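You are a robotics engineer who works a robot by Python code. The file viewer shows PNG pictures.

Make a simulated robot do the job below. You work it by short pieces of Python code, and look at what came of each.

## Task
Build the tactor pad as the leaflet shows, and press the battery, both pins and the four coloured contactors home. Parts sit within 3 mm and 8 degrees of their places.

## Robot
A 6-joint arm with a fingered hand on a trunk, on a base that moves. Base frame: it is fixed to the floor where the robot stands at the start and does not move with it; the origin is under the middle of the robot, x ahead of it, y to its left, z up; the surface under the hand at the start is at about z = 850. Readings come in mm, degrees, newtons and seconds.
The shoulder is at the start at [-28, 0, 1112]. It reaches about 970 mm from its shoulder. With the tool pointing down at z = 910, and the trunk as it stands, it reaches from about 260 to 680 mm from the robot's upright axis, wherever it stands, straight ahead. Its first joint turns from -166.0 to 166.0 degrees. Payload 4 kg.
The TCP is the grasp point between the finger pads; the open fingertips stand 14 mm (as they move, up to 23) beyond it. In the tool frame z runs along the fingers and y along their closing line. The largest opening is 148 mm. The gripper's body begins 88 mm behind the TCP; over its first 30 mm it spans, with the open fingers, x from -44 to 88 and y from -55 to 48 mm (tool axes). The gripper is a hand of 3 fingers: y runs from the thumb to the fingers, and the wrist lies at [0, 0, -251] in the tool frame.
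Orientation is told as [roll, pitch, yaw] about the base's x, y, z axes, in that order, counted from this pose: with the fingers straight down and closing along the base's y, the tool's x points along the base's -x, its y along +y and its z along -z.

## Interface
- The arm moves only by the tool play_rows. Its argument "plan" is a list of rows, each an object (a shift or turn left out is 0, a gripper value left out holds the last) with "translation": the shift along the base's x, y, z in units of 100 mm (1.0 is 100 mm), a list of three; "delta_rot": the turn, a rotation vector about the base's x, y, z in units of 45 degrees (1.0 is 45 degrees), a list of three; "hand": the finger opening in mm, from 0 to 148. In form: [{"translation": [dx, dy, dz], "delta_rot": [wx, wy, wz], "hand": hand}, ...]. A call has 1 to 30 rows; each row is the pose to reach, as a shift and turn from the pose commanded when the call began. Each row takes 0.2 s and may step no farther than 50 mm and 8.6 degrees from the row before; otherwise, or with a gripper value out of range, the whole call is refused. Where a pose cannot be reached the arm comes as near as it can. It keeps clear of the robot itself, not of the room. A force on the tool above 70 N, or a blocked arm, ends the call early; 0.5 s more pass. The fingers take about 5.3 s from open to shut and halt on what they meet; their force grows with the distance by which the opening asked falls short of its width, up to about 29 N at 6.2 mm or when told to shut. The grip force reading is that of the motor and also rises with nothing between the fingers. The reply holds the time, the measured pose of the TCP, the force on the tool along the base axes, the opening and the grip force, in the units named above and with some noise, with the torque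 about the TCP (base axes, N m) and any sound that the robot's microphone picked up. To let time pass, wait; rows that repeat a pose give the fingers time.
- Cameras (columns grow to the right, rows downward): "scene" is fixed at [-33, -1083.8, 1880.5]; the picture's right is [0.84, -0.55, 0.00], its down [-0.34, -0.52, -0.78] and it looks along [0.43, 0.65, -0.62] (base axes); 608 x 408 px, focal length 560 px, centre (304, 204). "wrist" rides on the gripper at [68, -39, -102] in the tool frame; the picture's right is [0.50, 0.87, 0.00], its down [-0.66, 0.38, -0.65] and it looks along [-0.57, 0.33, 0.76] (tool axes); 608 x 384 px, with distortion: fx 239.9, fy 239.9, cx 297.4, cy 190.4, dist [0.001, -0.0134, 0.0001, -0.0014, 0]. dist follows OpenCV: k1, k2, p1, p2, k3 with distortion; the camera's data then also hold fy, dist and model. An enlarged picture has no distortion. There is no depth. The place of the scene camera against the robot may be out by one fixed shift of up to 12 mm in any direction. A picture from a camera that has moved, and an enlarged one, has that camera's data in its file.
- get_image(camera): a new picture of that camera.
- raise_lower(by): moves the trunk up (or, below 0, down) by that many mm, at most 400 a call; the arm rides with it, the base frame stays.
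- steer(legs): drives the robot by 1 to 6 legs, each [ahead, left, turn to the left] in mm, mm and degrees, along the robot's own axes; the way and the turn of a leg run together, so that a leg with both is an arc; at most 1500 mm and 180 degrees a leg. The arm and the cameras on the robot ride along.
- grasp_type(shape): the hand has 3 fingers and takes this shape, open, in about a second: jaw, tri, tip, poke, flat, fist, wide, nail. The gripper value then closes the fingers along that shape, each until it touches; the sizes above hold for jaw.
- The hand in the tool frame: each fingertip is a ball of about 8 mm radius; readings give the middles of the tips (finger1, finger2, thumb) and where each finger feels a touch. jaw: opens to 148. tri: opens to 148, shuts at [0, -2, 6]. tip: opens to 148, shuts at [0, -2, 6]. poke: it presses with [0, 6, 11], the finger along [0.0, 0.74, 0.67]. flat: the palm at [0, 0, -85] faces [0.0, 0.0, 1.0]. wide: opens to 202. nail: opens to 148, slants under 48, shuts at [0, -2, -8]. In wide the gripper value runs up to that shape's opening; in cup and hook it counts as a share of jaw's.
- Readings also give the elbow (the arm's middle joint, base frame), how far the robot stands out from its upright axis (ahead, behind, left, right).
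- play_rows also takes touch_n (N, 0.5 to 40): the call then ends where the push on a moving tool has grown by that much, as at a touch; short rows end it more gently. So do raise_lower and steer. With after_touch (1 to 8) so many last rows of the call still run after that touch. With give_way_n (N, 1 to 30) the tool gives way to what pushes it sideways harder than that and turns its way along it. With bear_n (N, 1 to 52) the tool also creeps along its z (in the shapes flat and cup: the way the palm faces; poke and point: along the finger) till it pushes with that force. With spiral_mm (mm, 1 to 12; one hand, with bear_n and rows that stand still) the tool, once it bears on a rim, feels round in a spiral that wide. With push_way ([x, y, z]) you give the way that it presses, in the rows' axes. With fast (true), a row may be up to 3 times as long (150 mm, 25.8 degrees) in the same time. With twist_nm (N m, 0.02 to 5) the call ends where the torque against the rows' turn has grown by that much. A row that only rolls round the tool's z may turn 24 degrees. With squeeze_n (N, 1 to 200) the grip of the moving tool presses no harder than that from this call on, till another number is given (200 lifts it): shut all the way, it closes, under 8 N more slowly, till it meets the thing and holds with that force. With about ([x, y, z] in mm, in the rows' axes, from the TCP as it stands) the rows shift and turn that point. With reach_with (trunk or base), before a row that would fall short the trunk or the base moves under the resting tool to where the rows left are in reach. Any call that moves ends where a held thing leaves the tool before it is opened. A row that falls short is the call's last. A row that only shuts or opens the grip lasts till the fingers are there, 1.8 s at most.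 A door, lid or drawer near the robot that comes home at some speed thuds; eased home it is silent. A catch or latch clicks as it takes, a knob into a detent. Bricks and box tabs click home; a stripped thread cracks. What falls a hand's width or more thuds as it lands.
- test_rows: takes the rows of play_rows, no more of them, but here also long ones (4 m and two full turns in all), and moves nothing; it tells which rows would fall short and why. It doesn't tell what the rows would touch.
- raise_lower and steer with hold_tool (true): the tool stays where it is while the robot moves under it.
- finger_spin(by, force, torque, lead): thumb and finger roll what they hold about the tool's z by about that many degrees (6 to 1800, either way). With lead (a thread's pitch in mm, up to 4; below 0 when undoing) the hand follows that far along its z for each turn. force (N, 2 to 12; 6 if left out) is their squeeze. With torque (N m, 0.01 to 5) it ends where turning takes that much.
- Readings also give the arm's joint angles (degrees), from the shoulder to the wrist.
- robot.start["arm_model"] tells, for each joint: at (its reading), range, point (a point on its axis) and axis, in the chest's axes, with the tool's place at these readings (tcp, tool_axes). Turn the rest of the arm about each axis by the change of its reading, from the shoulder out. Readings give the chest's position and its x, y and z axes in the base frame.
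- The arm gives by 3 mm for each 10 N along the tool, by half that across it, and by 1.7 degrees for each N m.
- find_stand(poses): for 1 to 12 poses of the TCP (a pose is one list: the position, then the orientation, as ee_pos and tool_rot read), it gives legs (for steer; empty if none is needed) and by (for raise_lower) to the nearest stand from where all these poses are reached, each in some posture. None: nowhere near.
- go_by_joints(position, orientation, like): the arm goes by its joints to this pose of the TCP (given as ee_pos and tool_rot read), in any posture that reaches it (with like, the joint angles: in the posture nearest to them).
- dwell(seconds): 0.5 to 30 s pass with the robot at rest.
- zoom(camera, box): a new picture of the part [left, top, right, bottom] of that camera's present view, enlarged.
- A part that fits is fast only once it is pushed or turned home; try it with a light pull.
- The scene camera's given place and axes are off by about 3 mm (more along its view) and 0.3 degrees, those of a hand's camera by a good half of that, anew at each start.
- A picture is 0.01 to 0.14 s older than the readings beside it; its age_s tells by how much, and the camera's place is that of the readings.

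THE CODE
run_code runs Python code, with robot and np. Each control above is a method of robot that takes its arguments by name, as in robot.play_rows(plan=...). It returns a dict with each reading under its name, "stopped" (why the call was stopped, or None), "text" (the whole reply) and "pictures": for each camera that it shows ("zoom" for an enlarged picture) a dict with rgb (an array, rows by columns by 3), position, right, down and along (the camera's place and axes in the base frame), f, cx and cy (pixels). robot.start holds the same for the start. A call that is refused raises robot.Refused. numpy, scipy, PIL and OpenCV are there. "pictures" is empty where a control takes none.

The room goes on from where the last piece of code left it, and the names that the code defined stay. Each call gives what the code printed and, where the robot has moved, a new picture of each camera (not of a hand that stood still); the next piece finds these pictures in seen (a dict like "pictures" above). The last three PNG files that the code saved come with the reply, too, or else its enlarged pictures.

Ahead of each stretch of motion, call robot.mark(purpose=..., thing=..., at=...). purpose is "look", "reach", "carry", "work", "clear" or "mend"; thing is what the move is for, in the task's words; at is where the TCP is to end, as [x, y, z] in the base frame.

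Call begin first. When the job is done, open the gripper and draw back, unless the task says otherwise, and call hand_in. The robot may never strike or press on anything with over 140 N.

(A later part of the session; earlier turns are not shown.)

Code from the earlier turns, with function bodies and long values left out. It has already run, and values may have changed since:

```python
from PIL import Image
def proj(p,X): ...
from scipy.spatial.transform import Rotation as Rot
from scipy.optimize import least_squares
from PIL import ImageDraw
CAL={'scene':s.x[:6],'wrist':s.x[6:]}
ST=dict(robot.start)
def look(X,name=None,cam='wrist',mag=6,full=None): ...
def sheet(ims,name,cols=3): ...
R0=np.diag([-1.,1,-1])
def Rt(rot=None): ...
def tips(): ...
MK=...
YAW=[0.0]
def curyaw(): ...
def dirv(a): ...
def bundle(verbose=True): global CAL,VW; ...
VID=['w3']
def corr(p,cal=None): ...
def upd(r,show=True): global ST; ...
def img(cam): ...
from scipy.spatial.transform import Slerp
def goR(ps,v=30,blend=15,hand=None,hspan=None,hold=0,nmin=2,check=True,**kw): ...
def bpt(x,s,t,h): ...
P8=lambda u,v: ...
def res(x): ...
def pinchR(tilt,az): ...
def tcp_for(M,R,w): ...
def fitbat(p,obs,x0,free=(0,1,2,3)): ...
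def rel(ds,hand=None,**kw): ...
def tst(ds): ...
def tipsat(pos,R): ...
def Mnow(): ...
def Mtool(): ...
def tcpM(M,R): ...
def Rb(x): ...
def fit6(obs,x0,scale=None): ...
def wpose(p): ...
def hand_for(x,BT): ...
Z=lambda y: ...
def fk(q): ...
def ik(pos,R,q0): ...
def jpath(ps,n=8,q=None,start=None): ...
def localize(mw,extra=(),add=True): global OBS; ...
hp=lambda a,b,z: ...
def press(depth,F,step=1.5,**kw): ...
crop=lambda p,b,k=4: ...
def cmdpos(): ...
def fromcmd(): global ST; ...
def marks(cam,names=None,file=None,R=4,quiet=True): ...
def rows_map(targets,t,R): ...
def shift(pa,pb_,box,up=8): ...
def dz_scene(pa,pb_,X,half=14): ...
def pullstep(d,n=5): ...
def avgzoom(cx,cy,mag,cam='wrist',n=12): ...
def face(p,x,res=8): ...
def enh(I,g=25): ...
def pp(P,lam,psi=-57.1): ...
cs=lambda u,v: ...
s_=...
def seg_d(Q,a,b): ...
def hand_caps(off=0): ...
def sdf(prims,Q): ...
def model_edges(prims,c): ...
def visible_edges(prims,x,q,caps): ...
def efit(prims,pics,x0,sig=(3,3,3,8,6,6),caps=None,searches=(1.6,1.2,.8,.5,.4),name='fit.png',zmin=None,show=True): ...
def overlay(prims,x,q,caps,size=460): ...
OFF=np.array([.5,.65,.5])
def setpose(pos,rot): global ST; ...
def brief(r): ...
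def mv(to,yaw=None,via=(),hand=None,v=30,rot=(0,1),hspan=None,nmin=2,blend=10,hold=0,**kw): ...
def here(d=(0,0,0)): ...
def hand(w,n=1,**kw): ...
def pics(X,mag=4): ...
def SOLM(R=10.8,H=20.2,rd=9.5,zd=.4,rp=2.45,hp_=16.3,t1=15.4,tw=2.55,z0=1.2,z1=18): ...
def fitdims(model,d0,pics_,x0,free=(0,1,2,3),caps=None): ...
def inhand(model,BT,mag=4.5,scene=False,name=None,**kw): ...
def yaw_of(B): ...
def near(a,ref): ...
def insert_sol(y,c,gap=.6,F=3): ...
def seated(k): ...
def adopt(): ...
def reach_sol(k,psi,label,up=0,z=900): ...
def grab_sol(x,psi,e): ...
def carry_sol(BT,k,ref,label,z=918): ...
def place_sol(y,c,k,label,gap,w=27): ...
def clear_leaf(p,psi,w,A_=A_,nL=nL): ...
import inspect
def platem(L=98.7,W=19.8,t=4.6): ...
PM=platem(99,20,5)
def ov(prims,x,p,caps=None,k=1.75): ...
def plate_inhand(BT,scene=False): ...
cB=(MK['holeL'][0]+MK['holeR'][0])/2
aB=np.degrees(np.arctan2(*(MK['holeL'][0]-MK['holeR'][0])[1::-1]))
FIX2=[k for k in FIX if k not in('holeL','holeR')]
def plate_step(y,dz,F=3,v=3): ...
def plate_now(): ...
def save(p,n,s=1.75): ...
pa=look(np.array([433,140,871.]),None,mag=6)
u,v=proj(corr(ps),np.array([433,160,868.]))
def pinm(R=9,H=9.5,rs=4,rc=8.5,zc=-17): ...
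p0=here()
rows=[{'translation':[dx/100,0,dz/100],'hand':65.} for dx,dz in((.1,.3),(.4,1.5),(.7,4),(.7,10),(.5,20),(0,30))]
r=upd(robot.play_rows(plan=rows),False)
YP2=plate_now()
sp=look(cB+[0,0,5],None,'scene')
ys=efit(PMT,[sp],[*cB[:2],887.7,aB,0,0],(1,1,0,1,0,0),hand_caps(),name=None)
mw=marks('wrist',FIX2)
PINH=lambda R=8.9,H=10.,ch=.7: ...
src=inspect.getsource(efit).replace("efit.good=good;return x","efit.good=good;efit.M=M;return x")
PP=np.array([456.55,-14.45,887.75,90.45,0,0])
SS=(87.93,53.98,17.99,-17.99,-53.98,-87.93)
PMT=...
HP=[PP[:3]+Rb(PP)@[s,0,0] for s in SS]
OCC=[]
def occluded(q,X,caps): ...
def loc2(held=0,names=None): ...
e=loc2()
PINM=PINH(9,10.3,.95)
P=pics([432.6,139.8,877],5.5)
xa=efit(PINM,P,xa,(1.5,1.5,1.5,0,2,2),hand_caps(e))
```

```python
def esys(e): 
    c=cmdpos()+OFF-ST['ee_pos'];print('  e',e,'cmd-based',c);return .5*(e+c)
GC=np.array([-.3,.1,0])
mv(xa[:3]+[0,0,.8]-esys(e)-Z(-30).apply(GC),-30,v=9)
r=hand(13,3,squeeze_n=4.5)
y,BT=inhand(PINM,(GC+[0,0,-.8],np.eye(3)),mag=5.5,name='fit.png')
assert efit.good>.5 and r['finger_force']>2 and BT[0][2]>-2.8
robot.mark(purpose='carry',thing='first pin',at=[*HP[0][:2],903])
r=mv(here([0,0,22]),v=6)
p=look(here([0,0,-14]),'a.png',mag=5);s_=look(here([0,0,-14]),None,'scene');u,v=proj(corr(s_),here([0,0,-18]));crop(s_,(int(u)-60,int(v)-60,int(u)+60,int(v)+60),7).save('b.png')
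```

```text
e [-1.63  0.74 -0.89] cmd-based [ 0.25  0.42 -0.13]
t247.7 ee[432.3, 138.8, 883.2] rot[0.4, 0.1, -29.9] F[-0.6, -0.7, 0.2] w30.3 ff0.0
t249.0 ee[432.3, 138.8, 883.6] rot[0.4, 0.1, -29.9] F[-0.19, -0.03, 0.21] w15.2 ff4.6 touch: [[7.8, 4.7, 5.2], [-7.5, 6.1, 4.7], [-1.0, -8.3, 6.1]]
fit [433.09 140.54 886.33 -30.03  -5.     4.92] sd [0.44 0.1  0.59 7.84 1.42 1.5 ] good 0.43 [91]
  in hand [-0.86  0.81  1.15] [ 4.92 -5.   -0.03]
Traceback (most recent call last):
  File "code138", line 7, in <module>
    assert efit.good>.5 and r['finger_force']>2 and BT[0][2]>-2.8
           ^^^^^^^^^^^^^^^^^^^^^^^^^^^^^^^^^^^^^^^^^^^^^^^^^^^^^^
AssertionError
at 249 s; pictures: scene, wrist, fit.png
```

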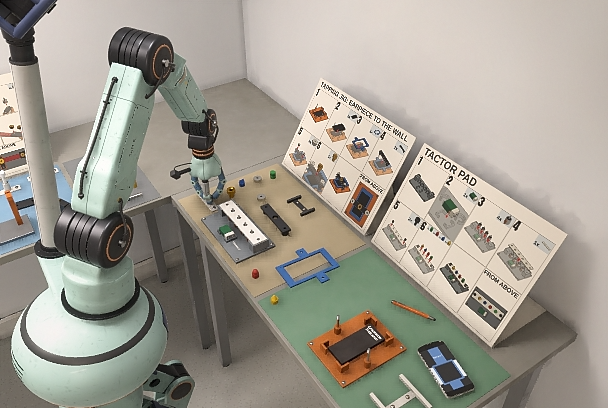

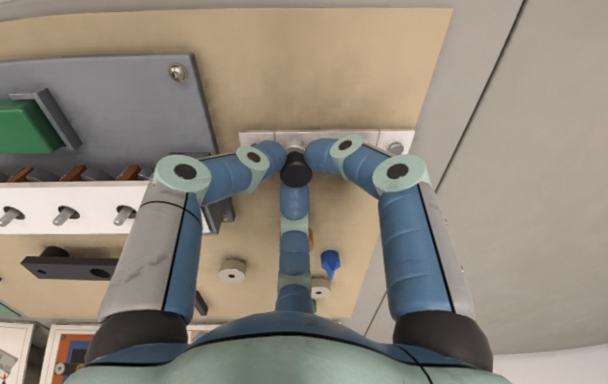

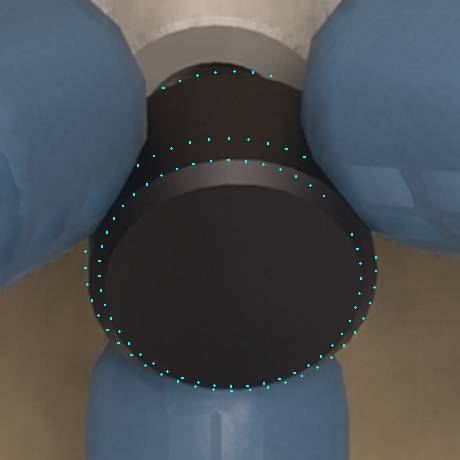

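```python
def mfit(model,P,x0,sig,caps,name='fit.png',span=1.4,**kw):
    best=None;q=corr(P[0])
    for a,b in [(0,0),(0,1),(0,-1),(1,0),(-1,0),(0,2),(0,-2),(1,1),(-1,1),(1,-1),(-1,-1)]:
        x1=np.array(x0,float);x1[:3]+=span*(a*q['right']+b*q['down'])
        y=efit(model,P,x1,sig,caps,name=None,show=False,**kw);sc=efit.good-.01*np.abs(y[4:]-np.array(x0)[4:]).sum()
        if best is None or sc>best[0]: best=(sc,y)
        if sc>.88: break
    x1=np.array(x0,float);x1[:4]=best[1][:4];return efit(model,P,x1,sig,caps,name=name,searches=(.8,.6,.5,.4,.3),**kw)
def inh(model,BT,scene=False,mag=5.5,dz=-6,sig=(1.5,1.5,1.5,0,3,3),**kw):
    t=np.array(ST['ee_pos']);R=Rt()@R0;P=pics(t+R@BT[0]+[0,0,dz],mag)[:2 if scene else 1];t,R=wpose(P[0]);inh.P=P
    eu=Rot.from_matrix(R@BT[1]).as_euler('xyz',degrees=True)
    y=mfit(model,P,[*(t+R@BT[0]),eu[2],eu[1],eu[0]],sig,hand_caps(t-ST['ee_pos']),**kw);B=(R.T@(y[:3]-t),R.T@Rb(y))
    print('  in hand',B[0],Rot.from_matrix(B[1]).as_euler('xyz',degrees=True));return y,B
e=loc2(15)
y,BT=inh(PINM,(GC+[0,0,0],Z(30).as_matrix()),True)
```

```text
view w131 n 1 map-ee [-1.05  1.18 -1.42] max res 1.9
loc2 marks 1 edges 279 map-ee [-1.49  0.61 -1.56] rot [-0.04  0.39  0.15] rms 0.32
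fit [432.67 141.29 884.61   0.14   1.02  -2.16] sd [0.09 0.05 0.12 0.   0.53 0.73] good 0.82 [94, 35]
  in hand [-0.01  1.47  0.98] [-2.54  1.06 29.99]
at 249 s; pictures: fit.png
```

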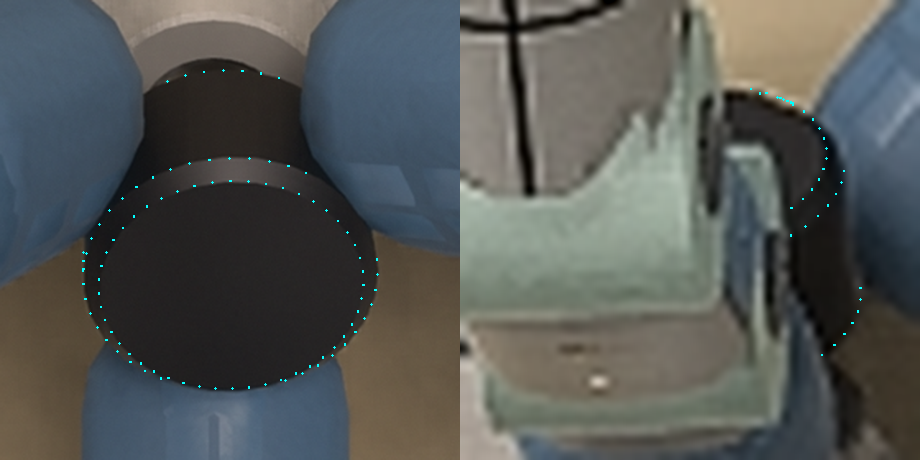

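```python
robot.mark(purpose='carry',thing='first pin',at=[*HP[0][:2],903])
r=mv(here([0,0,26]),v=7)
e=loc2(28);y,BT=inh(PINM,BT,True)
p=look(here([0,0,-14]),'a.png',mag=5);s_=look(here([0,0,-14]),None,'scene');u,v=proj(corr(s_),here([0,0,-18]));crop(s_,(int(u)-60,int(v)-60,int(u)+60,int(v)+60),7).save('b.png')
```

```text
t250.3 ee[432.3, 138.8, 910.7] rot[0.5, 0.1, -29.9] F[0.0, -0.9, -0.3] w14.7 ff4.2 touch: [[8.4, 4.8, 5.9], [-8.1, 5.9, 6.0], [-1.1, -7.6, 5.7]]
view w132 n 3 map-ee [0.25 0.22 0.02] max res 5.4
loc2 marks 3 edges 350 map-ee [-0.51 -0.38  0.38] rot [-0.07  0.32  0.2 ] rms 0.27
fit [433.87 140.5  912.12   0.06   1.19  -3.39] sd [0.09 0.06 0.13 0.   0.57 0.79] good 0.75 [87, 29]
  in hand [0.09 1.75 0.55] [-3.76  1.26 29.99]
at 250 s; pictures: scene, wrist, fit.png, a.png, b.png
```

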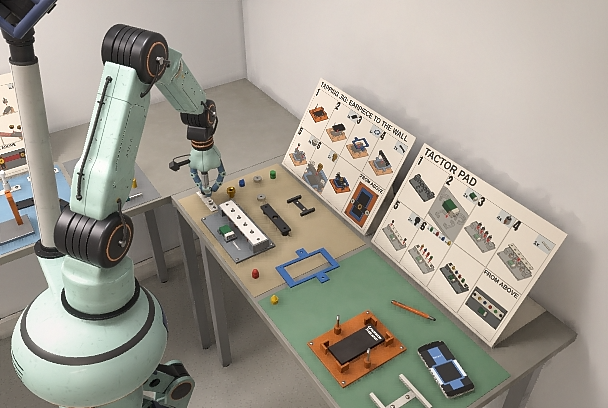

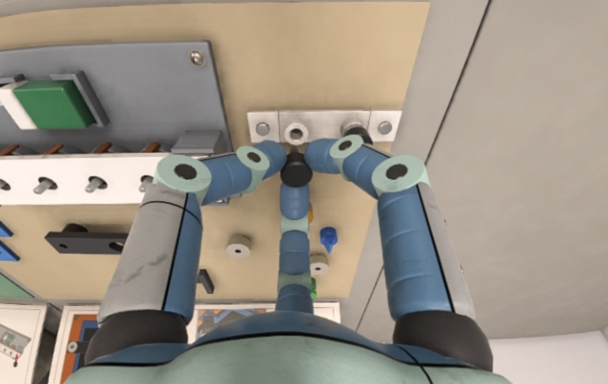

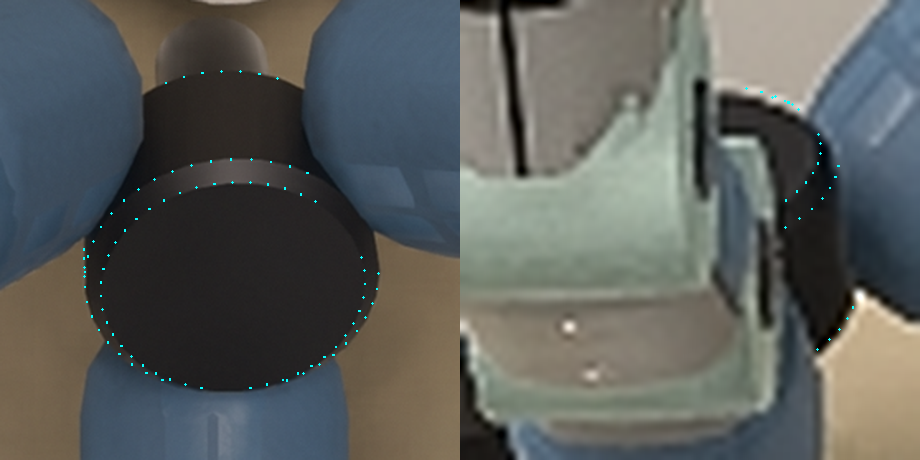

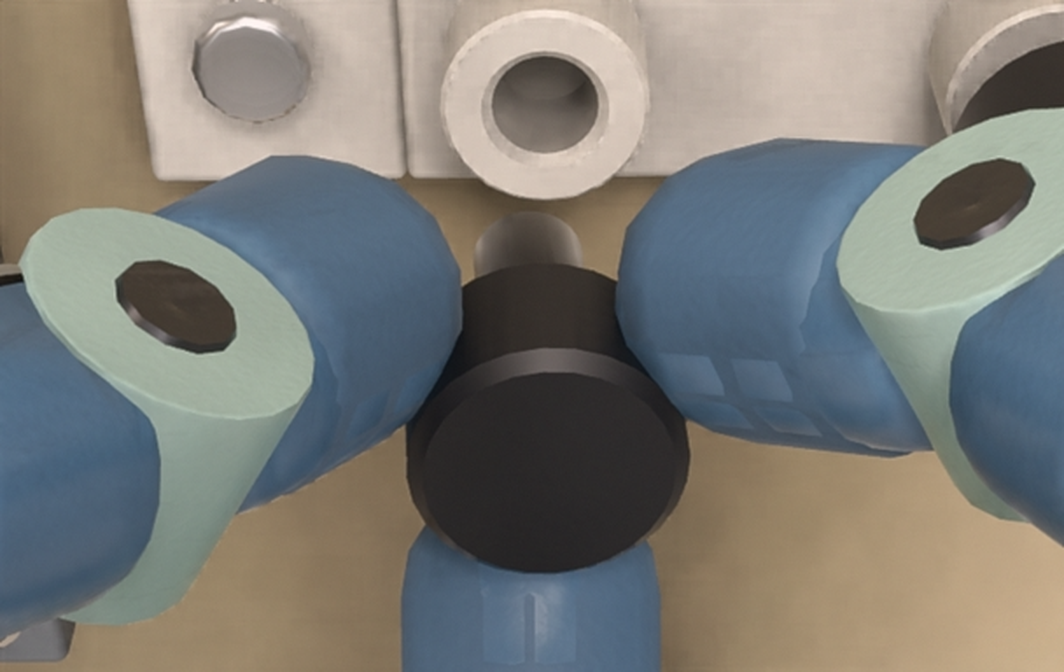

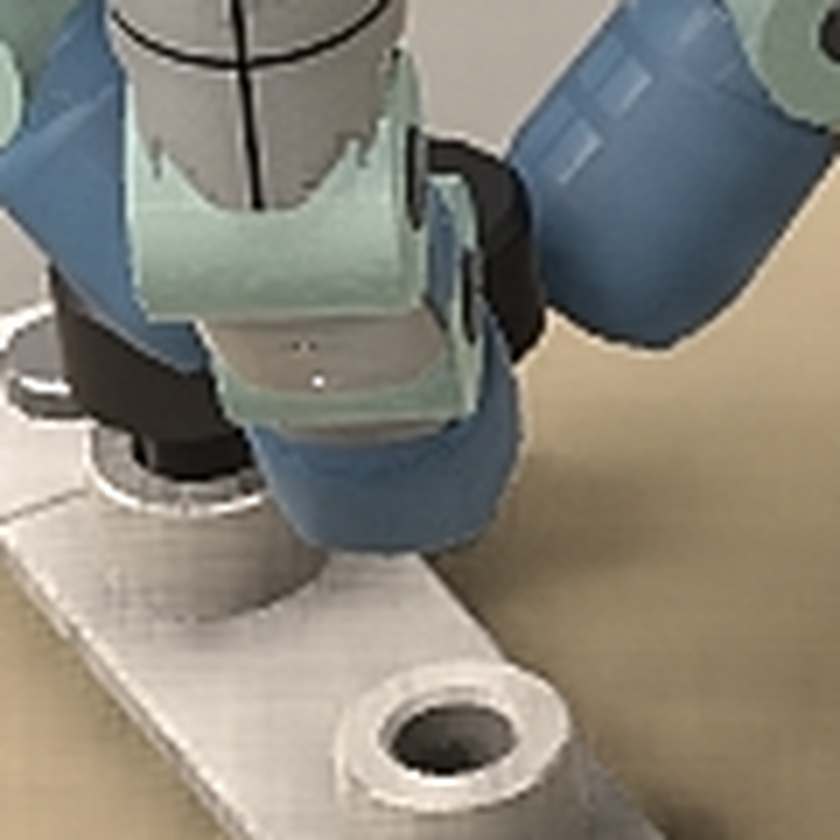

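```python
def pinfull(L=26,rs=3.95,cs=1.5): return PINM+[('cyl',rs,-L+cs,-10.3),('circ',rs,-L+cs),('cone',rs-cs*.7,-L,-L+cs,rs),('circ',rs-cs*.7,-L)]
for L in(22,24,26,28):
    print(L);efit(pinfull(L),inh.P,y,(1.5,1.5,1.5,0,3,3),hand_caps(e),name='fit.png' if L==26 else None)
```

```text
22
fit [433.9  140.5  912.07   0.06   1.19  -3.31] sd [0.09 0.05 0.12 0.   0.47 0.51] good 0.60 [114, 30]
24
fit [433.86 140.51 912.09   0.06   1.56  -4.08] sd [0.09 0.05 0.12 0.   0.42 0.38] good 0.59 [117, 28]
26
fit [434.13 140.52 911.7    0.06   1.12  -4.64] sd [0.08 0.05 0.1  0.   0.32 0.28] good 0.62 [113, 56]
28
fit [433.78 140.49 912.24   0.06   1.7   -3.76] sd [0.07 0.05 0.09 0.   0.22 0.28] good 0.64 [126, 72]
at 250 s; pictures: fit.png
```

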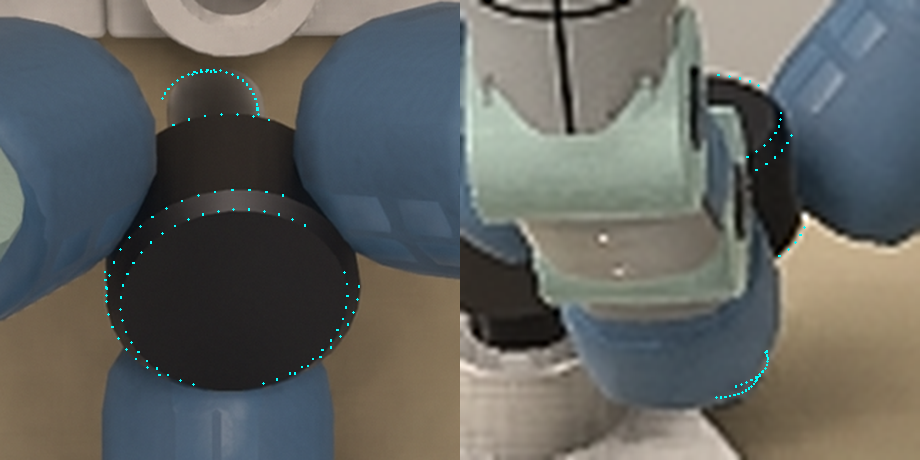

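```python
PINF=pinfull(27)
y,BT=inh(PINF,BT,False,dz=-10)
def mappose(): return wpose(img('wrist'))
def tomap(wps,**kw):
    t,R=mappose();Rs=Rot.from_euler('xyz',ST['tool_rot'],degrees=True);p0=here()
    ps=[(p0+np.array(tt)-t,None if RR is None else RR*Rot.from_matrix(R).inv()*Rs) for tt,RR in wps]
    r=goR(ps,**kw);curyaw();return r
def upright(BT,psi): 
    a=BT[1][:,2];k=np.cross(a,[0,0,1.]);return Z(psi)*Rot.from_rotvec(k/max(np.linalg.norm(k),1e-9)*np.arccos(np.clip(a[2],-1,1)))
hL=(HP[0]+[*MK['holeL'][0][:2],PP[2]])/2;hR=(HP[5]+[*MK['holeR'][0][:2],PP[2]])/2;print(hL,hR)
RR=upright(BT,-90);tt=HP[0]+[0,0,27+4]-RR.apply(BT[0])
r=tomap([(here([3,-10,16]),Z(-38)),(tt+[0,0,8],RR),(tt,RR)],v=14,blend=4,hold=1)
e=loc2(28);y,BT=inh(PINF,BT,True,dz=-14,mag=5);print('tip-hole',y[:3]+Rb(y)@[0,0,-27]-HP[0])
```

```text
fit [433.86 140.5  912.18   0.06   0.49  -3.31] sd [0.28 0.05 0.37 0.   0.31 0.28] good 0.84 [121]
  in hand [0.08 1.75 0.61] [-3.68  0.55 30.  ]
[455.74  73.3  887.75] [ 457.   -102.49  887.75]
time: 252.8 | ee_pos: [453.4, 73.5, 917.4] | tool_rot: [3.4, 1.4, -89.6] | force: [-0.7, 0.1, 0.0] | ft_torque: [0.0, -0.02, -0.02] | grip_width: 15.4 | finger_force: 4.2 | fingertips: [[13.0, 8.2, 4.8], [-13.6, 7.9, 5.8], [0.6, -14.3, 6.0]] | touch: [[8.1, 4.8, 5.3], [-8.3, 6.5, 4.9], [-1.0, -8.3, 6.2]]
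view w133 n 3 map-ee [0.01 0.73 0.43] max res 0.8
loc2 marks 3 edges 946 map-ee [0.18 0.9  0.45] rot [ 0.01 -0.1   0.06] rms 0.18
fit [455.03  74.05 918.94 -59.74   1.26   1.95] sd [0.05 0.05 0.05 0.   0.18 0.18] good 0.77 [131, 159]
  in hand [0.33 1.51 1.02] [-1.66  1.73 29.92]
tip-hole [-0.34  1.55  4.22]
at 253 s; pictures: scene, wrist, fit.png
```

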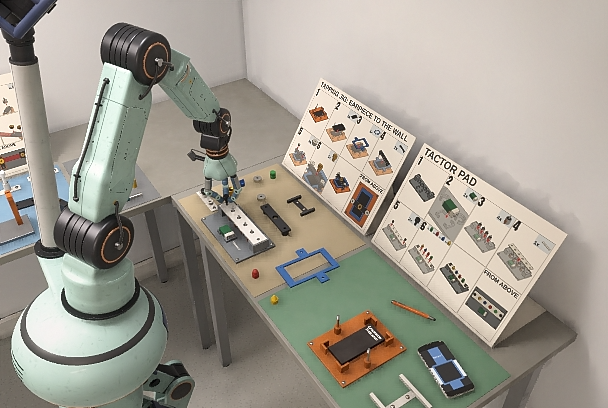

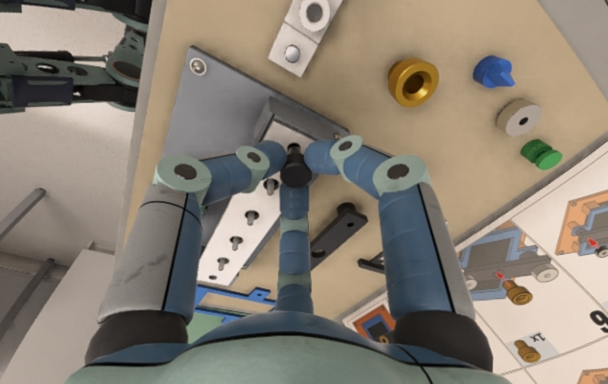

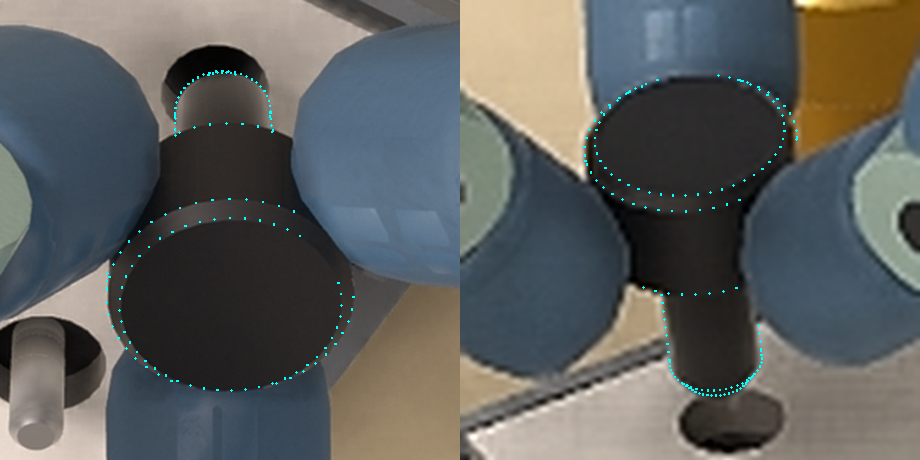

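```python
caps=hand_caps(e)
for L in(26,26.5,27,27.5,28):
  for cs in(1.,2.):
    yy=efit(pinfull(L,3.97,cs),inh.P,y,(1.5,1.5,1.5,0,3,3),caps,name=None,show=False);print(L,cs,round(efit.good,2),yy,yy[:3]+Rb(yy)@[0,0,-L]-HP[0])
HM=[('circ',4.45,0),('box',(0,0,-3),(.01,.01,-2.99))]
ims=[]
for p in inh.P:
    q=corr(p);u,v=proj(q,HP[0]+[0,0,3]);h=int(9*q['f']/((HP[0]-q['position'])@q['along']));k=600/(2*h);b=(int(u)-h,int(v)-h)
    im=Image.fromarray((255*(p['rgb']/255)**.55).astype(np.uint8)).crop((*b,b[0]+2*h,b[1]+2*h)).resize((600,600),Image.LANCZOS);d=ImageDraw.Draw(im)
    for uu,vv in (proj(q,HP[0]+4.45*np.array([dirv(a) for a in range(0,360,10)]))+.5-b)*k: d.ellipse([uu-1,vv-1,uu+1,vv+1],fill=(255,0,0))
    ims.append(im)
sheet(ims,'a.png')
```

```text
26 1.0 0.64 [455.08  74.02 918.79 -59.74   1.68   1.21] [-0.69  1.47  5.06]
26 2.0 0.57 [455.12  74.01 918.7  -59.74   1.78   0.1 ] [-1.11  1.25  4.96]
26.5 1.0 0.72 [455.03  74.05 918.94 -59.74   1.2    1.96] [-0.33  1.51  4.71]
26.5 2.0 0.6 [455.11  74.02 918.75 -59.74   1.82   0.59] [-0.94  1.4   4.51]
27 1.0 0.69 [454.98  74.06 919.01 -59.74   0.65   2.22] [-0.13  1.38  4.28]
27 2.0 0.65 [455.08  74.02 918.81 -59.74   1.63   1.23] [-0.67  1.5   4.08]
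27.5 1.0 0.65 [454.99  74.05 919.   -59.74  -0.05   2.3 ] [0.1  1.11 3.77]
27.5 2.0 0.73 [455.02  74.05 918.95 -59.74   1.29   2.02] [-0.32  1.6   3.73]
28 1.0 0.59 [455.    74.08 918.92 -59.74  -0.67   2.01] [0.15 0.81 3.19]
28 2.0 0.64 [454.97  74.06 919.03 -59.74   0.8    2.33] [-0.1   1.5   3.31]
at 253 s; pictures: a.png
```

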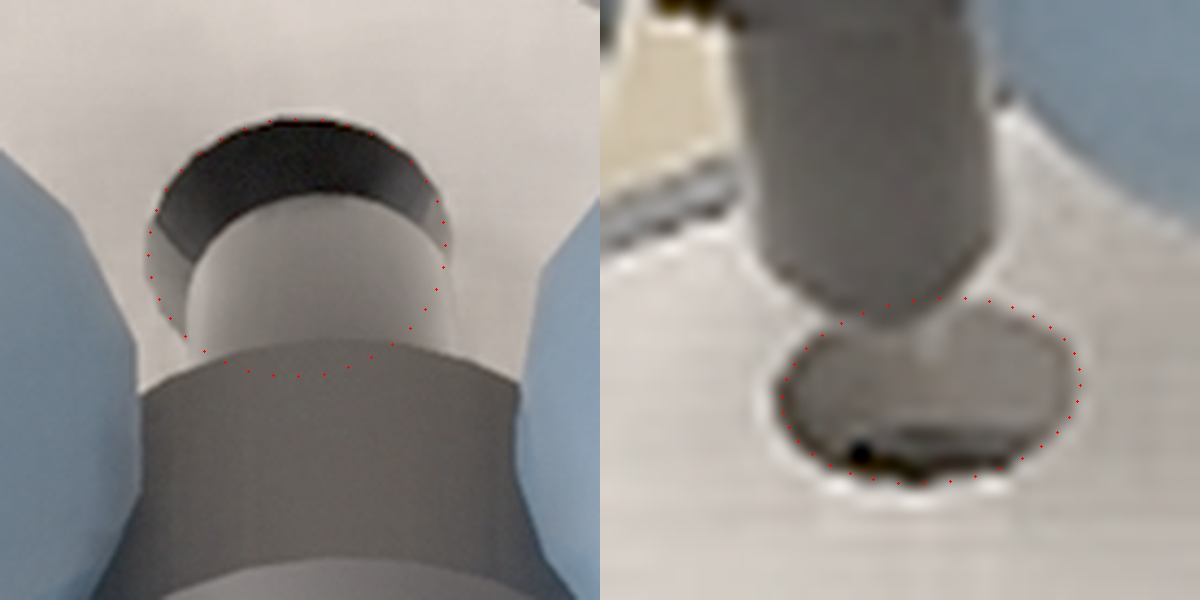

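```python
def insert(BT,psi,h,z0,z1,F=4,step=2.5):
    RR=upright(BT,psi);t,R=mappose();f=lambda z:np.array([h[0],h[1],z])-RR.apply(BT[0])
    n=int(np.ceil((z0-z1)/step));zs=[z0,z0-.6]+list(np.linspace(z0-.6,z1,n+1)[1:])+[z1]
    r=upd(robot.play_rows(plan=rows_map([(f(z),RR) for z in zs],t,R),touch_n=F),False);brief(r);return r
r=insert(BT,-90,hL,917.6,904.8)
e=loc2(28);y,BT=inh(PINF,BT,True,dz=-10,mag=5,zmin=888);print('top-hole',y[:3]-hL)
```

```text
t254.9 ee[454.7, 73.0, 907.7] rot[2.4, -0.7, -90.1] F[-0.9, 1.2, 0.0] w14.4 ff4.2 touch: [[8.1, 5.3, 5.9], [-8.2, 6.8, 5.0], [-0.2, -8.1, 5.6]] stopped in row 8: the force on the tool changed by as much as was asked; the commanded pose now lies on the row's line, as far along as the tool got
view w134 n 3 map-ee [ 0.21  0.36 -0.22] max res 1.6
loc2 marks 3 edges 1007 map-ee [ 0.29  0.34 -0.1 ] rot [0.09 0.02 0.01] rms 0.19
fit [456.82  73.44 908.31 -60.13   1.03  -2.17] sd [0.05 0.06 0.07 0.   0.45 0.55] good 0.75 [82, 93]
  in hand [-0.1   1.86  0.64] [-3.92  2.75 29.89]
top-hole [ 1.08  0.14 20.56]
at 255 s; pictures: scene, wrist, fit.png
```

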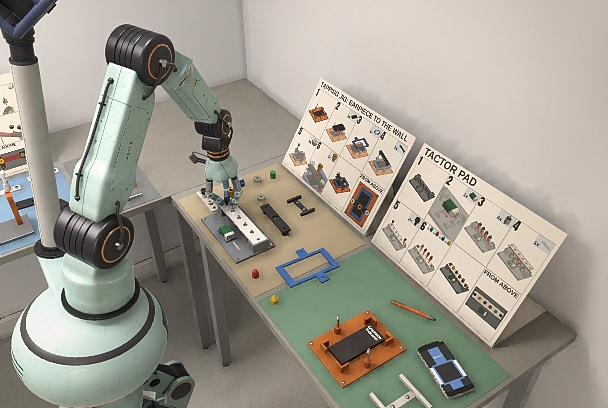

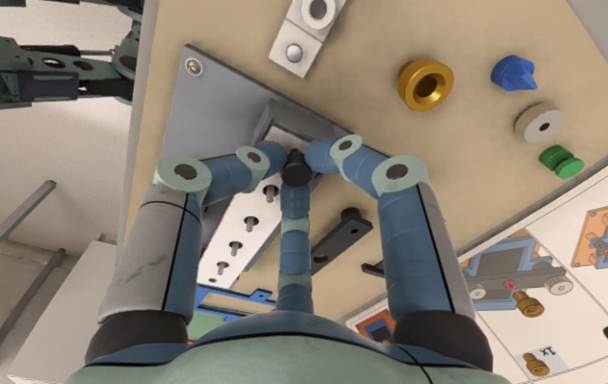

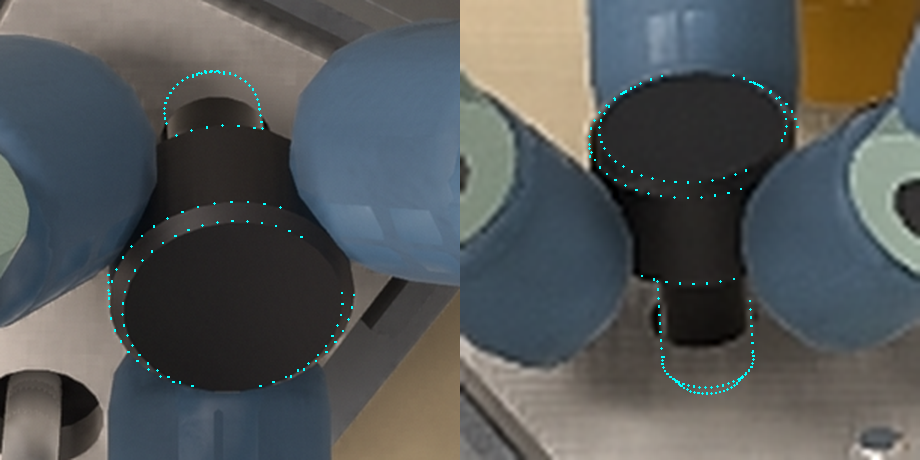

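```python
r=upd(robot.play_rows(plan=[{'translation':[dx/100,0,dz/100]} for dx,dz in((-.5,-.8),(-.7,-1.8),(-.7,-2.8),(-.7,-3.6),(-.7,-3.6),(-.7,-3.6))],touch_n=8),False);brief(r)
e=loc2(28);y,BT=inh(PINF,BT,True,dz=-10,mag=5,zmin=888);print('top-hole',y[:3]-hL)
```

```text
t256.3 ee[454.7, 71.5, 905.5] rot[2.5, -0.6, -90.0] F[0.08, 1.53, 3.47] w14.3 ff4.8 touch: [[8.0, 5.3, 6.1], [-7.4, 6.4, 5.1], [-0.4, -7.1, 6.0]]
view w135 n 3 map-ee [-0.08  0.68 -0.25] max res 0.8
loc2 marks 3 edges 1008 map-ee [ 0.01  0.75 -0.13] rot [ 0.08 -0.07  0.05] rms 0.18
fit [456.24  71.93 906.62 -60.12   3.34   0.4 ] sd [0.05 0.05 0.06 0.   0.43 0.47] good 0.81 [89, 96]
  in hand [0.33 1.58 1.17] [-1.45  5.02 29.82]
top-hole [ 0.5  -1.37 18.87]
at 256 s; pictures: scene, wrist, fit.png
```

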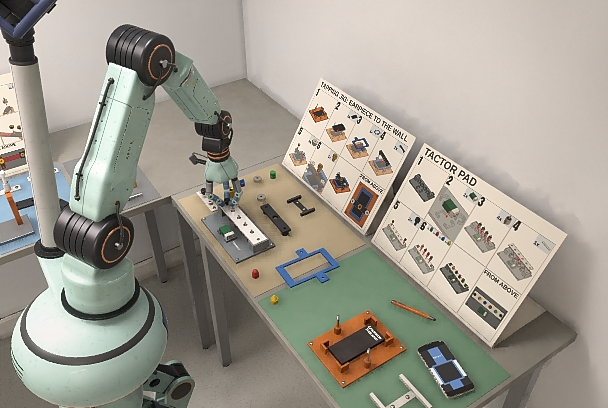

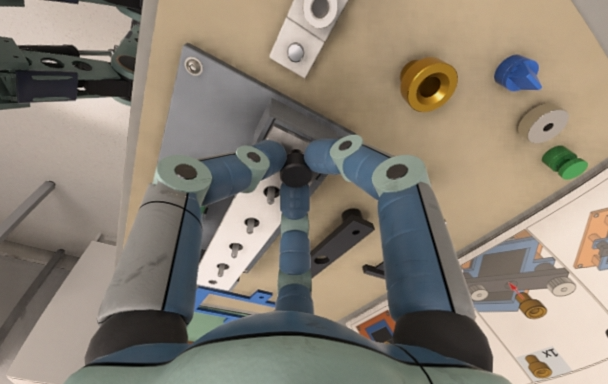

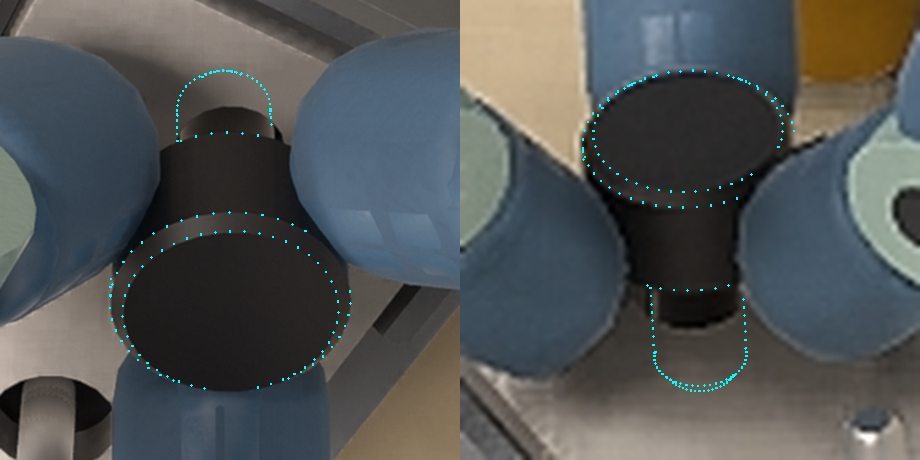

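```python
def rise_shut(h,top,psi,w=22,extra=0):
    # let go, rise over the part while squaring the hand, then shut the tips above it
    hand(w,squeeze_n=20);t,R=mappose();Rc=Rot.from_matrix(R);tt=np.array([h[0],h[1],top+17.5+extra]);sl=Slerp([0,1],Rot.concatenate([Rc,Z(psi)]))
    tg=[(np.array([*(t[:2]+(tt[:2]-t[:2])*f),t[2]+(tt[2]-t[2])*f]),sl(f)) for f in(.15,.5,.85,1.)]
    r=upd(robot.play_rows(plan=rows_map(tg,t,R)+[dict(rows_map(tg,t,R)[-1],hand=0.)]*2),False);brief(r);curyaw();return r
robot.mark(purpose='work',thing='first pin',at=[hL[0],hL[1],912])
adopt()
r=rise_shut(hL+[.2,-.5,0],906.6,-90)
e=loc2(28);print(tips()+e,(tips()+e).mean(0))
y=mfit(PINF,pics(hL+[0,0,14],5.5),y,(1.5,1.5,1.5,0,3,3),hand_caps(e),zmin=888);print(y[:3]-hL)
```

```text
t257.3 ee[454.8, 70.9, 904.4] rot[2.5, -0.7, -90.0] F[-0.29, 0.89, 1.54] w21.1 ff0.0
t259.9 ee[454.9, 74.4, 922.9] rot[0.1, -0.2, -90.0] F[0.19, 0.26, 0.54] w0.3 ff2.9
view w138 n 4 map-ee [-0.03 -0.78 -0.48] max res 1.3
loc2 marks 4 edges 859 map-ee [ 0.11 -0.7  -0.2 ] rot [ 0.11 -0.06 -0.02] rms 0.18
[[459.23  80.37 915.68]
 [459.22  67.18 916.93]
 [449.23  73.68 916.39]] [455.89  73.74 916.33]
fit [456.01  71.82 906.46 -60.12   2.82   0.52] sd [0.1  0.1  0.13 0.   0.72 0.83] good 0.71 [20, 84]
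[ 0.27 -1.48 18.71]
at 260 s; pictures: scene, wrist, fit.png
```

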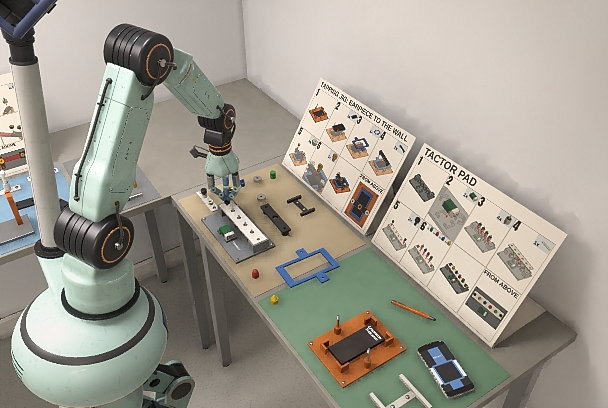

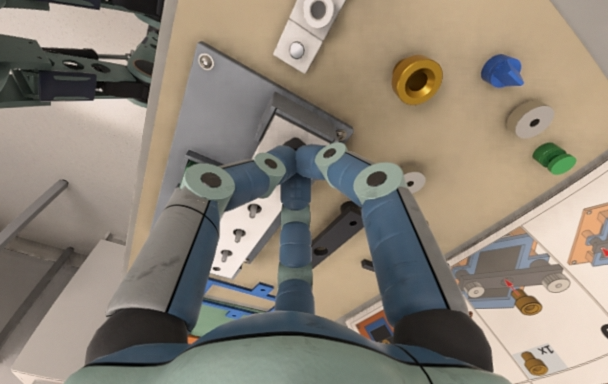

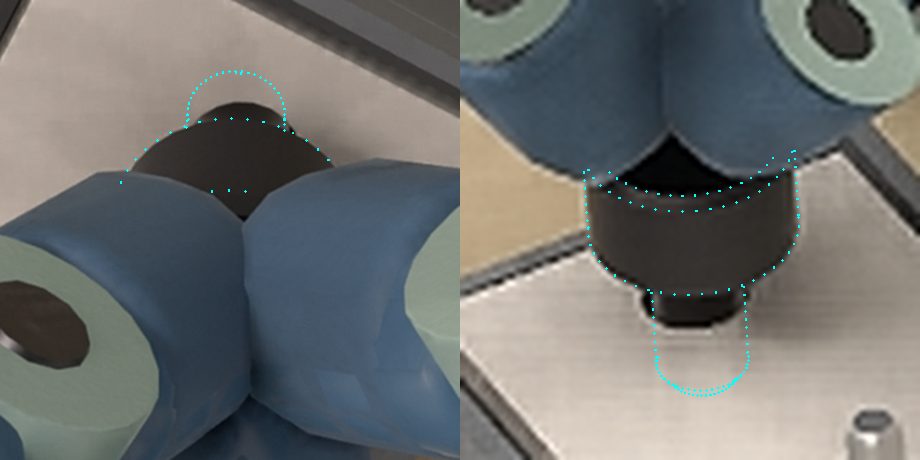

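```python
def press(F,n=6,d=(0,0,0)):
    r=upd(robot.play_rows(plan=[{'translation':(np.array(d)/100).tolist()}]*n,bear_n=F),False);brief(r)
    print([l for l in r['text'].split('\n') if 'heard' in l or 'crept' in l or 'bear' in l],r['fingertips']);return r
r=press(16,6,(0,-.7,0))
e=loc2(28);y=mfit(PINF,pics(hL+[0,0,10],5.5),[*hL[:2],here(e)[2]-13.5,0,0,0],(1.5,1.5,2.5,0,3,3),hand_caps(e),zmin=888);print(y[:3]-hL)
```

```text
t261.6 ee[456.0, 73.4, 916.1] rot[0.1, 0.1, -90.0] F[-0.96, 3.08, 11.78] w0.3 ff4.8 touch: [[4.4, 2.2, 12.3], -, -]
[] [[7.8, 4.5, 6.9], [-6.4, 4.9, 5.6], [0.2, -5.7, 6.1]]
view w139 n 4 map-ee [-1.27  0.73 -0.61] max res 1.6
loc2 marks 4 edges 850 map-ee [-1.12  1.07 -0.91] rot [-0.11 -0.05  0.02] rms 0.17
fit [456.05  72.39 899.94  -0.     0.64   1.3 ] sd [0.12 0.09 0.13 0.   0.81 0.98] good 0.75 [15, 76]
[ 0.32 -0.91 12.19]
at 262 s; pictures: scene, wrist, fit.png
```

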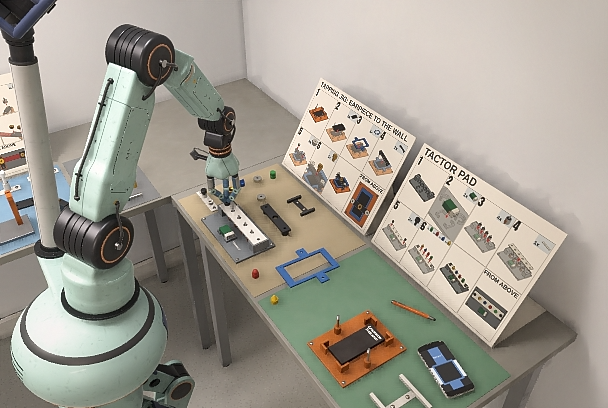

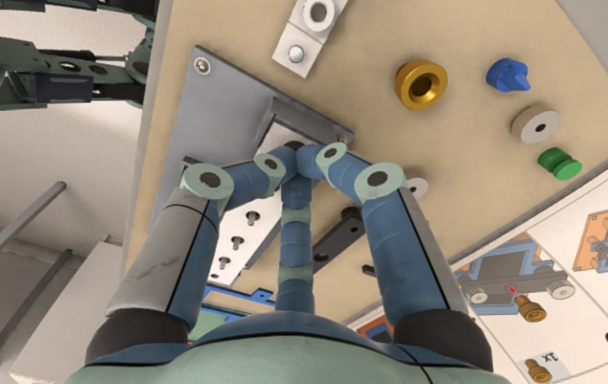

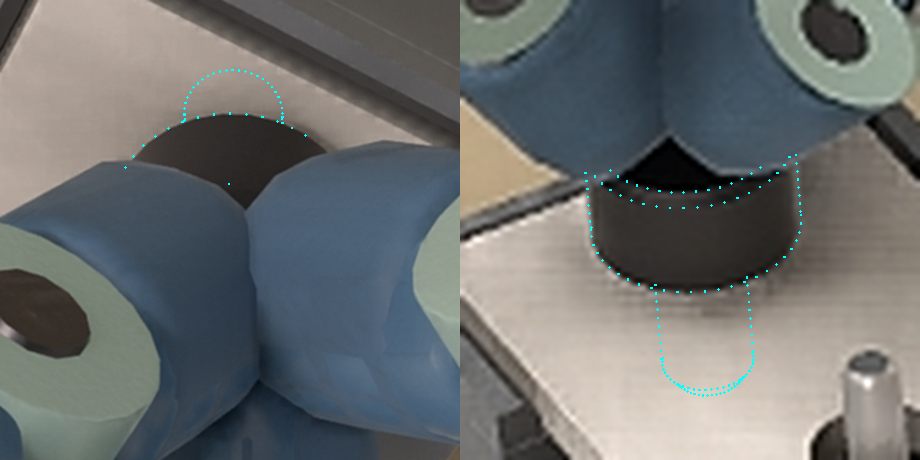

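```python
r=press(26,6,(0,.3,0));print(r['text'])
e=loc2(28);y=mfit(PINF,pics(hL+[0,0,10],5.5),[*hL[:2],898.3,0,0,0],(1.5,1.5,2.5,0,3,3),hand_caps(e),zmin=888);print(y[:3]-hL)
```

```text
t262.9 ee[454.0, 75.5, 912.5] rot[0.3, 0.3, -90.0] F[-2.7, 4.89, 23.39] w0.3 ff4.7 touch: [[5.1, 4.6, 13.3], -, [-2.5, -4.8, 11.6]] heard: snap
['heard: snap'] [[7.8, 4.5, 6.9], [-6.4, 4.9, 5.6], [-0.5, -4.9, 5.9]]
time: 262.9
ee_pos: [454.0, 75.5, 912.5]
tool_rot: [0.3, 0.3, -90.0]
force: [-2.0, 5.0, 26.2]
mean force: [-2.7, 4.89, 23.39]
ft_torque: [0.05, 0.06, 0.0]
grip_width: 0.3
finger_force: 4.7
shape: jaw
fingertips: [[7.8, 4.5, 6.9], [-6.4, 4.9, 5.6], [-0.5, -4.9, 5.9]]
touch: [[5.1, 4.6, 13.3], -, [-2.5, -4.8, 11.6]]
joint angles: [-28.0, 19.5, 0.0, 118.6, -6.9, 34.4, 33.4]
elbow: [261.9, -47.2, 1430.3]
joints allow a turn about the tool's z of: [140.0, -200.0]
trunk travel left (down, up): [-261.0, 56.0]
robot x, y, heading: [99.1, -123.2, -0.3]
stands out: [413.0, 288.0, 357.0, 260.0]
chest position: [41.5, -124.3, 1112.9]
chest axes: [[0.9895, -0.0013, -0.1447], [0.0013, 1.0, 0.0001], [0.1447, -0.0003, 0.9895]]
heard: snap
view w140 n 4 map-ee [ 0.07 -0.42  0.48] max res 1.9
loc2 marks 4 edges 855 map-ee [ 0.27 -0.26  0.52] rot [-0.07 -0.11 -0.05] rms 0.15
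fit [455.71  72.97 898.21   0.     0.91  -0.31] sd [0.54 1.25 1.11 0.   1.39 2.38] good 0.71 [49]
[-0.03 -0.33 10.46]
at 263 s; pictures: scene, wrist, fit.png
```

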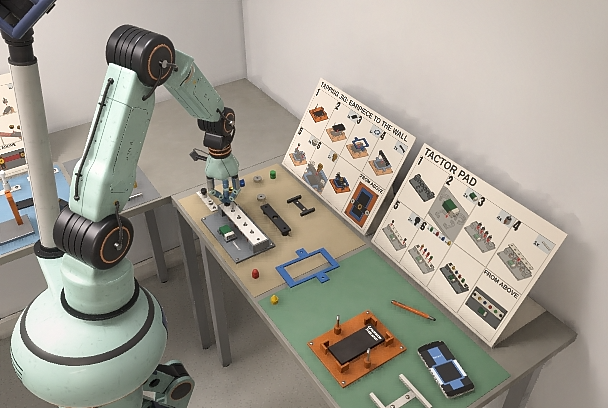

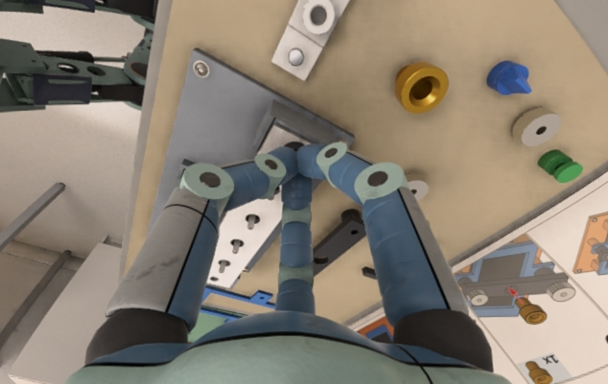

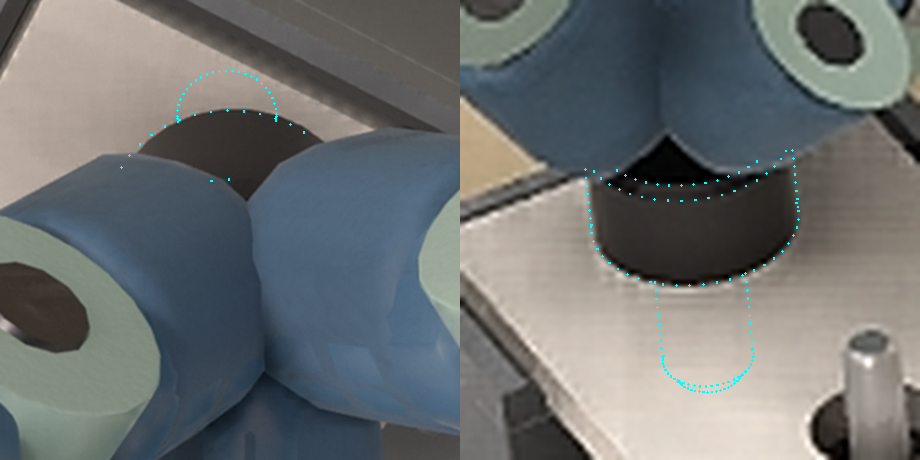

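```python
def regrip(h,psi,ztop,zg,w=25,wg=13,sq=4):
    setpose(cmdpos()+OFF,[0,0,psi]);YAW[0]=psi;p0=here();f=lambda z,**k:dict(translation=((np.array([h[0],h[1],z])-Z(psi).apply(GC)-p0)/100).tolist(),**k)
    zu=ztop+16.5;rows=[f(zu),f(zu,hand=float(w))]+[f(zu+(zg-zu)*u) for u in(.2,.55,.85,1)]
    r=upd(robot.play_rows(plan=rows,squeeze_n=20),False);brief(r);setpose(np.array([h[0],h[1],zg])-Z(psi).apply(GC),[0,0,psi])
    return hand(wg,3,squeeze_n=sq)
def tug(X,d=2.5):
    a=look(X,None,'scene');p0=here();yw=curyaw()
    r=upd(robot.play_rows(plan=[{'translation':[0,0,d*u/100]} for u in(.5,1,1,1,1)]),False);brief(r);setpose(p0+[0,0,d],[0,0,yw])
    b=look(X,None,'scene');u,v=np.round(proj(corr(a),X)).astype(int);sheet([crop(p,(u-35,v-40,u+35,v+30),7) for p in(a,b)],'a.png');return r,a,b
r=regrip(hL,-90,898.2,902.4)
r,a,b=tug(hL+[0,0,4],2.5)
e=loc2(15);y=mfit(PINM,pics(hL+[0,0,6],5.5),[*hL[:2],898.3,0,0,0],(1.5,1.5,2.5,0,3,3),hand_caps(e));print(y[:3]-hL)
```

```text
t265.0 ee[455.2, 73.0, 902.0] rot[0.2, -0.2, -90.0] F[-0.2, 0.0, 0.7] w25.6 ff0.0 touch: [-, [-16.4, 9.4, 14.6], -]
t266.1 ee[455.0, 72.9, 901.5] rot[0.1, -0.2, -90.0] F[-0.22, 0.05, 1.73] w18.1 ff3.7 touch: [[9.6, 3.7, 5.6], [-7.6, 6.0, 6.5], [-0.3, -9.4, 5.0]] stopped in row 2: the held thing left the tool; the commanded pose is now the measured one
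t267.1 ee[455.0, 72.9, 902.2] rot[0.1, -0.2, -90.0] F[0.07, -0.35, -1.54] w18.0 ff3.0 touch: [[9.4, 3.9, 5.5], [-6.5, 5.0, 6.4], [-0.1, -8.7, 5.8]]
view w143 n 3 map-ee [-0.42 -0.54 -1.99] max res 2.7
loc2 marks 3 edges 980 map-ee [-0.8  -0.45 -2.31] rot [-0.24  0.08 -0.07] rms 0.21
fit [455.45  73.35 898.16  -0.     0.89  -0.46] sd [0.08 0.06 0.08 0.   0.77 0.59] good 0.83 [59, 54]
[-0.29  0.05 10.41]
at 267 s; pictures: scene, wrist, a.png, fit.png
```

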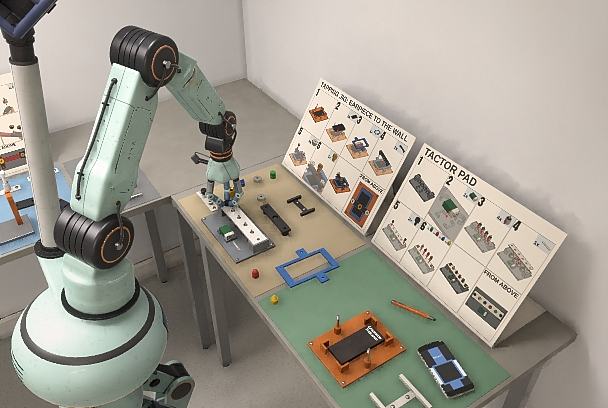

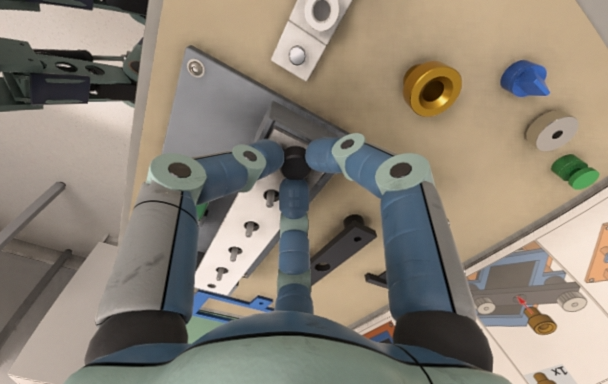

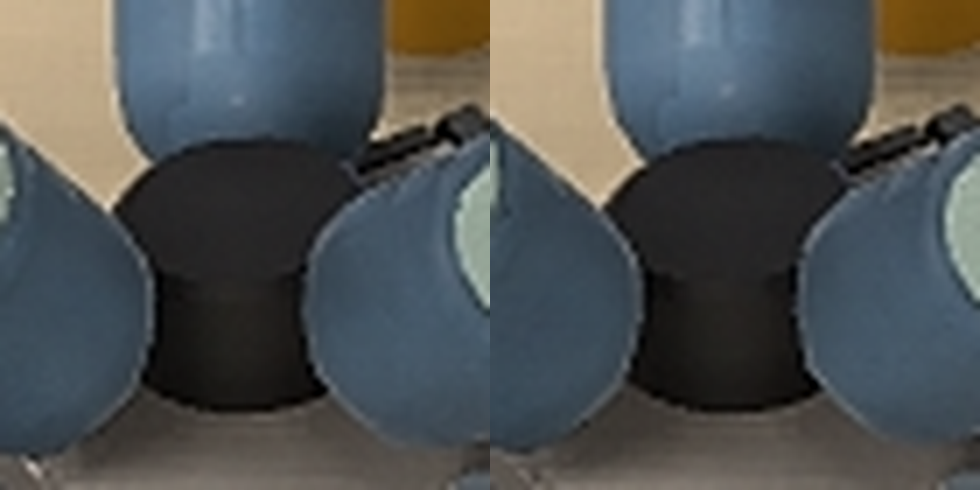

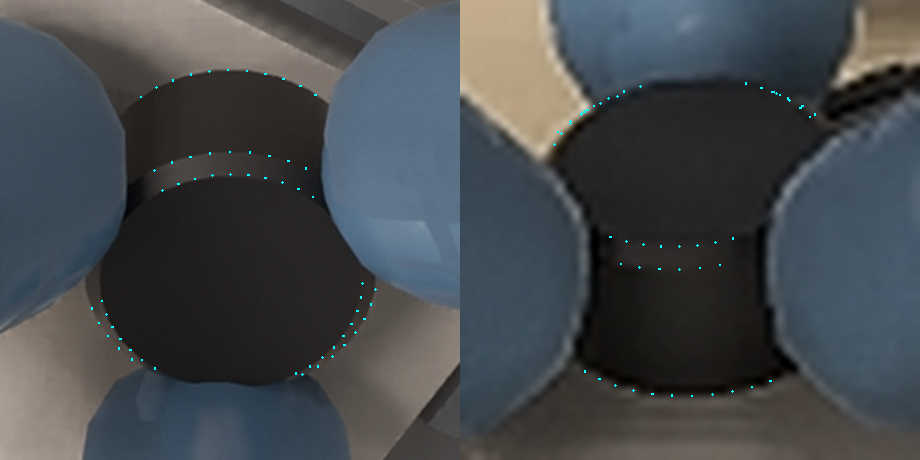

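```python
def letgo(label,w,z,psi):
    robot.mark(purpose='clear',thing=label,at=[*here()[:2],z]);hand(w,squeeze_n=20);setpose(cmdpos()+OFF,[0,0,psi]);YAW[0]=psi
letgo('first pin',24,918,-90);OCC.append((hL,hL+[0,0,6],11))
robot.mark(purpose='reach',thing='second pin',at=[431.6,179.8,884.5])
mv([431.6,179.8,904],-90,via=[[*here()[:2],921],[433,172,918]],hand=30,blend=5,v=22,hold=1)
e=loc2();xb=mfit(PINM,pics([431.6,179.8,877],5.5),[431.6,179.8,883.9,0,0,0],(1.5,1.5,.5,0,2,2),hand_caps(e))
```

```text
t268.2 ee[455.9, 72.3, 903.1] rot[0.2, -0.2, -90.0] F[0.1, -0.18, -0.61] w24.9 ff0.0
t270.2 ee[428.9, 177.4, 902.9] rot[0.1, -0.2, -90.0] F[0.0, -0.8, -0.4] w29.0 ff0.1
view w145 n 2 map-ee [-1.16 -0.89 -0.01] max res 1.6
loc2 marks 2 edges 1718 map-ee [-1.62 -1.32 -1.12] rot [-0.3  0.1 -0.1] rms 0.16
fit [431.63 179.79 883.75   0.    -0.12   0.26] sd [0.04 0.05 0.06 0.   0.45 0.48] good 0.69 [141, 131]
at 270 s; pictures: scene, wrist, fit.png
```

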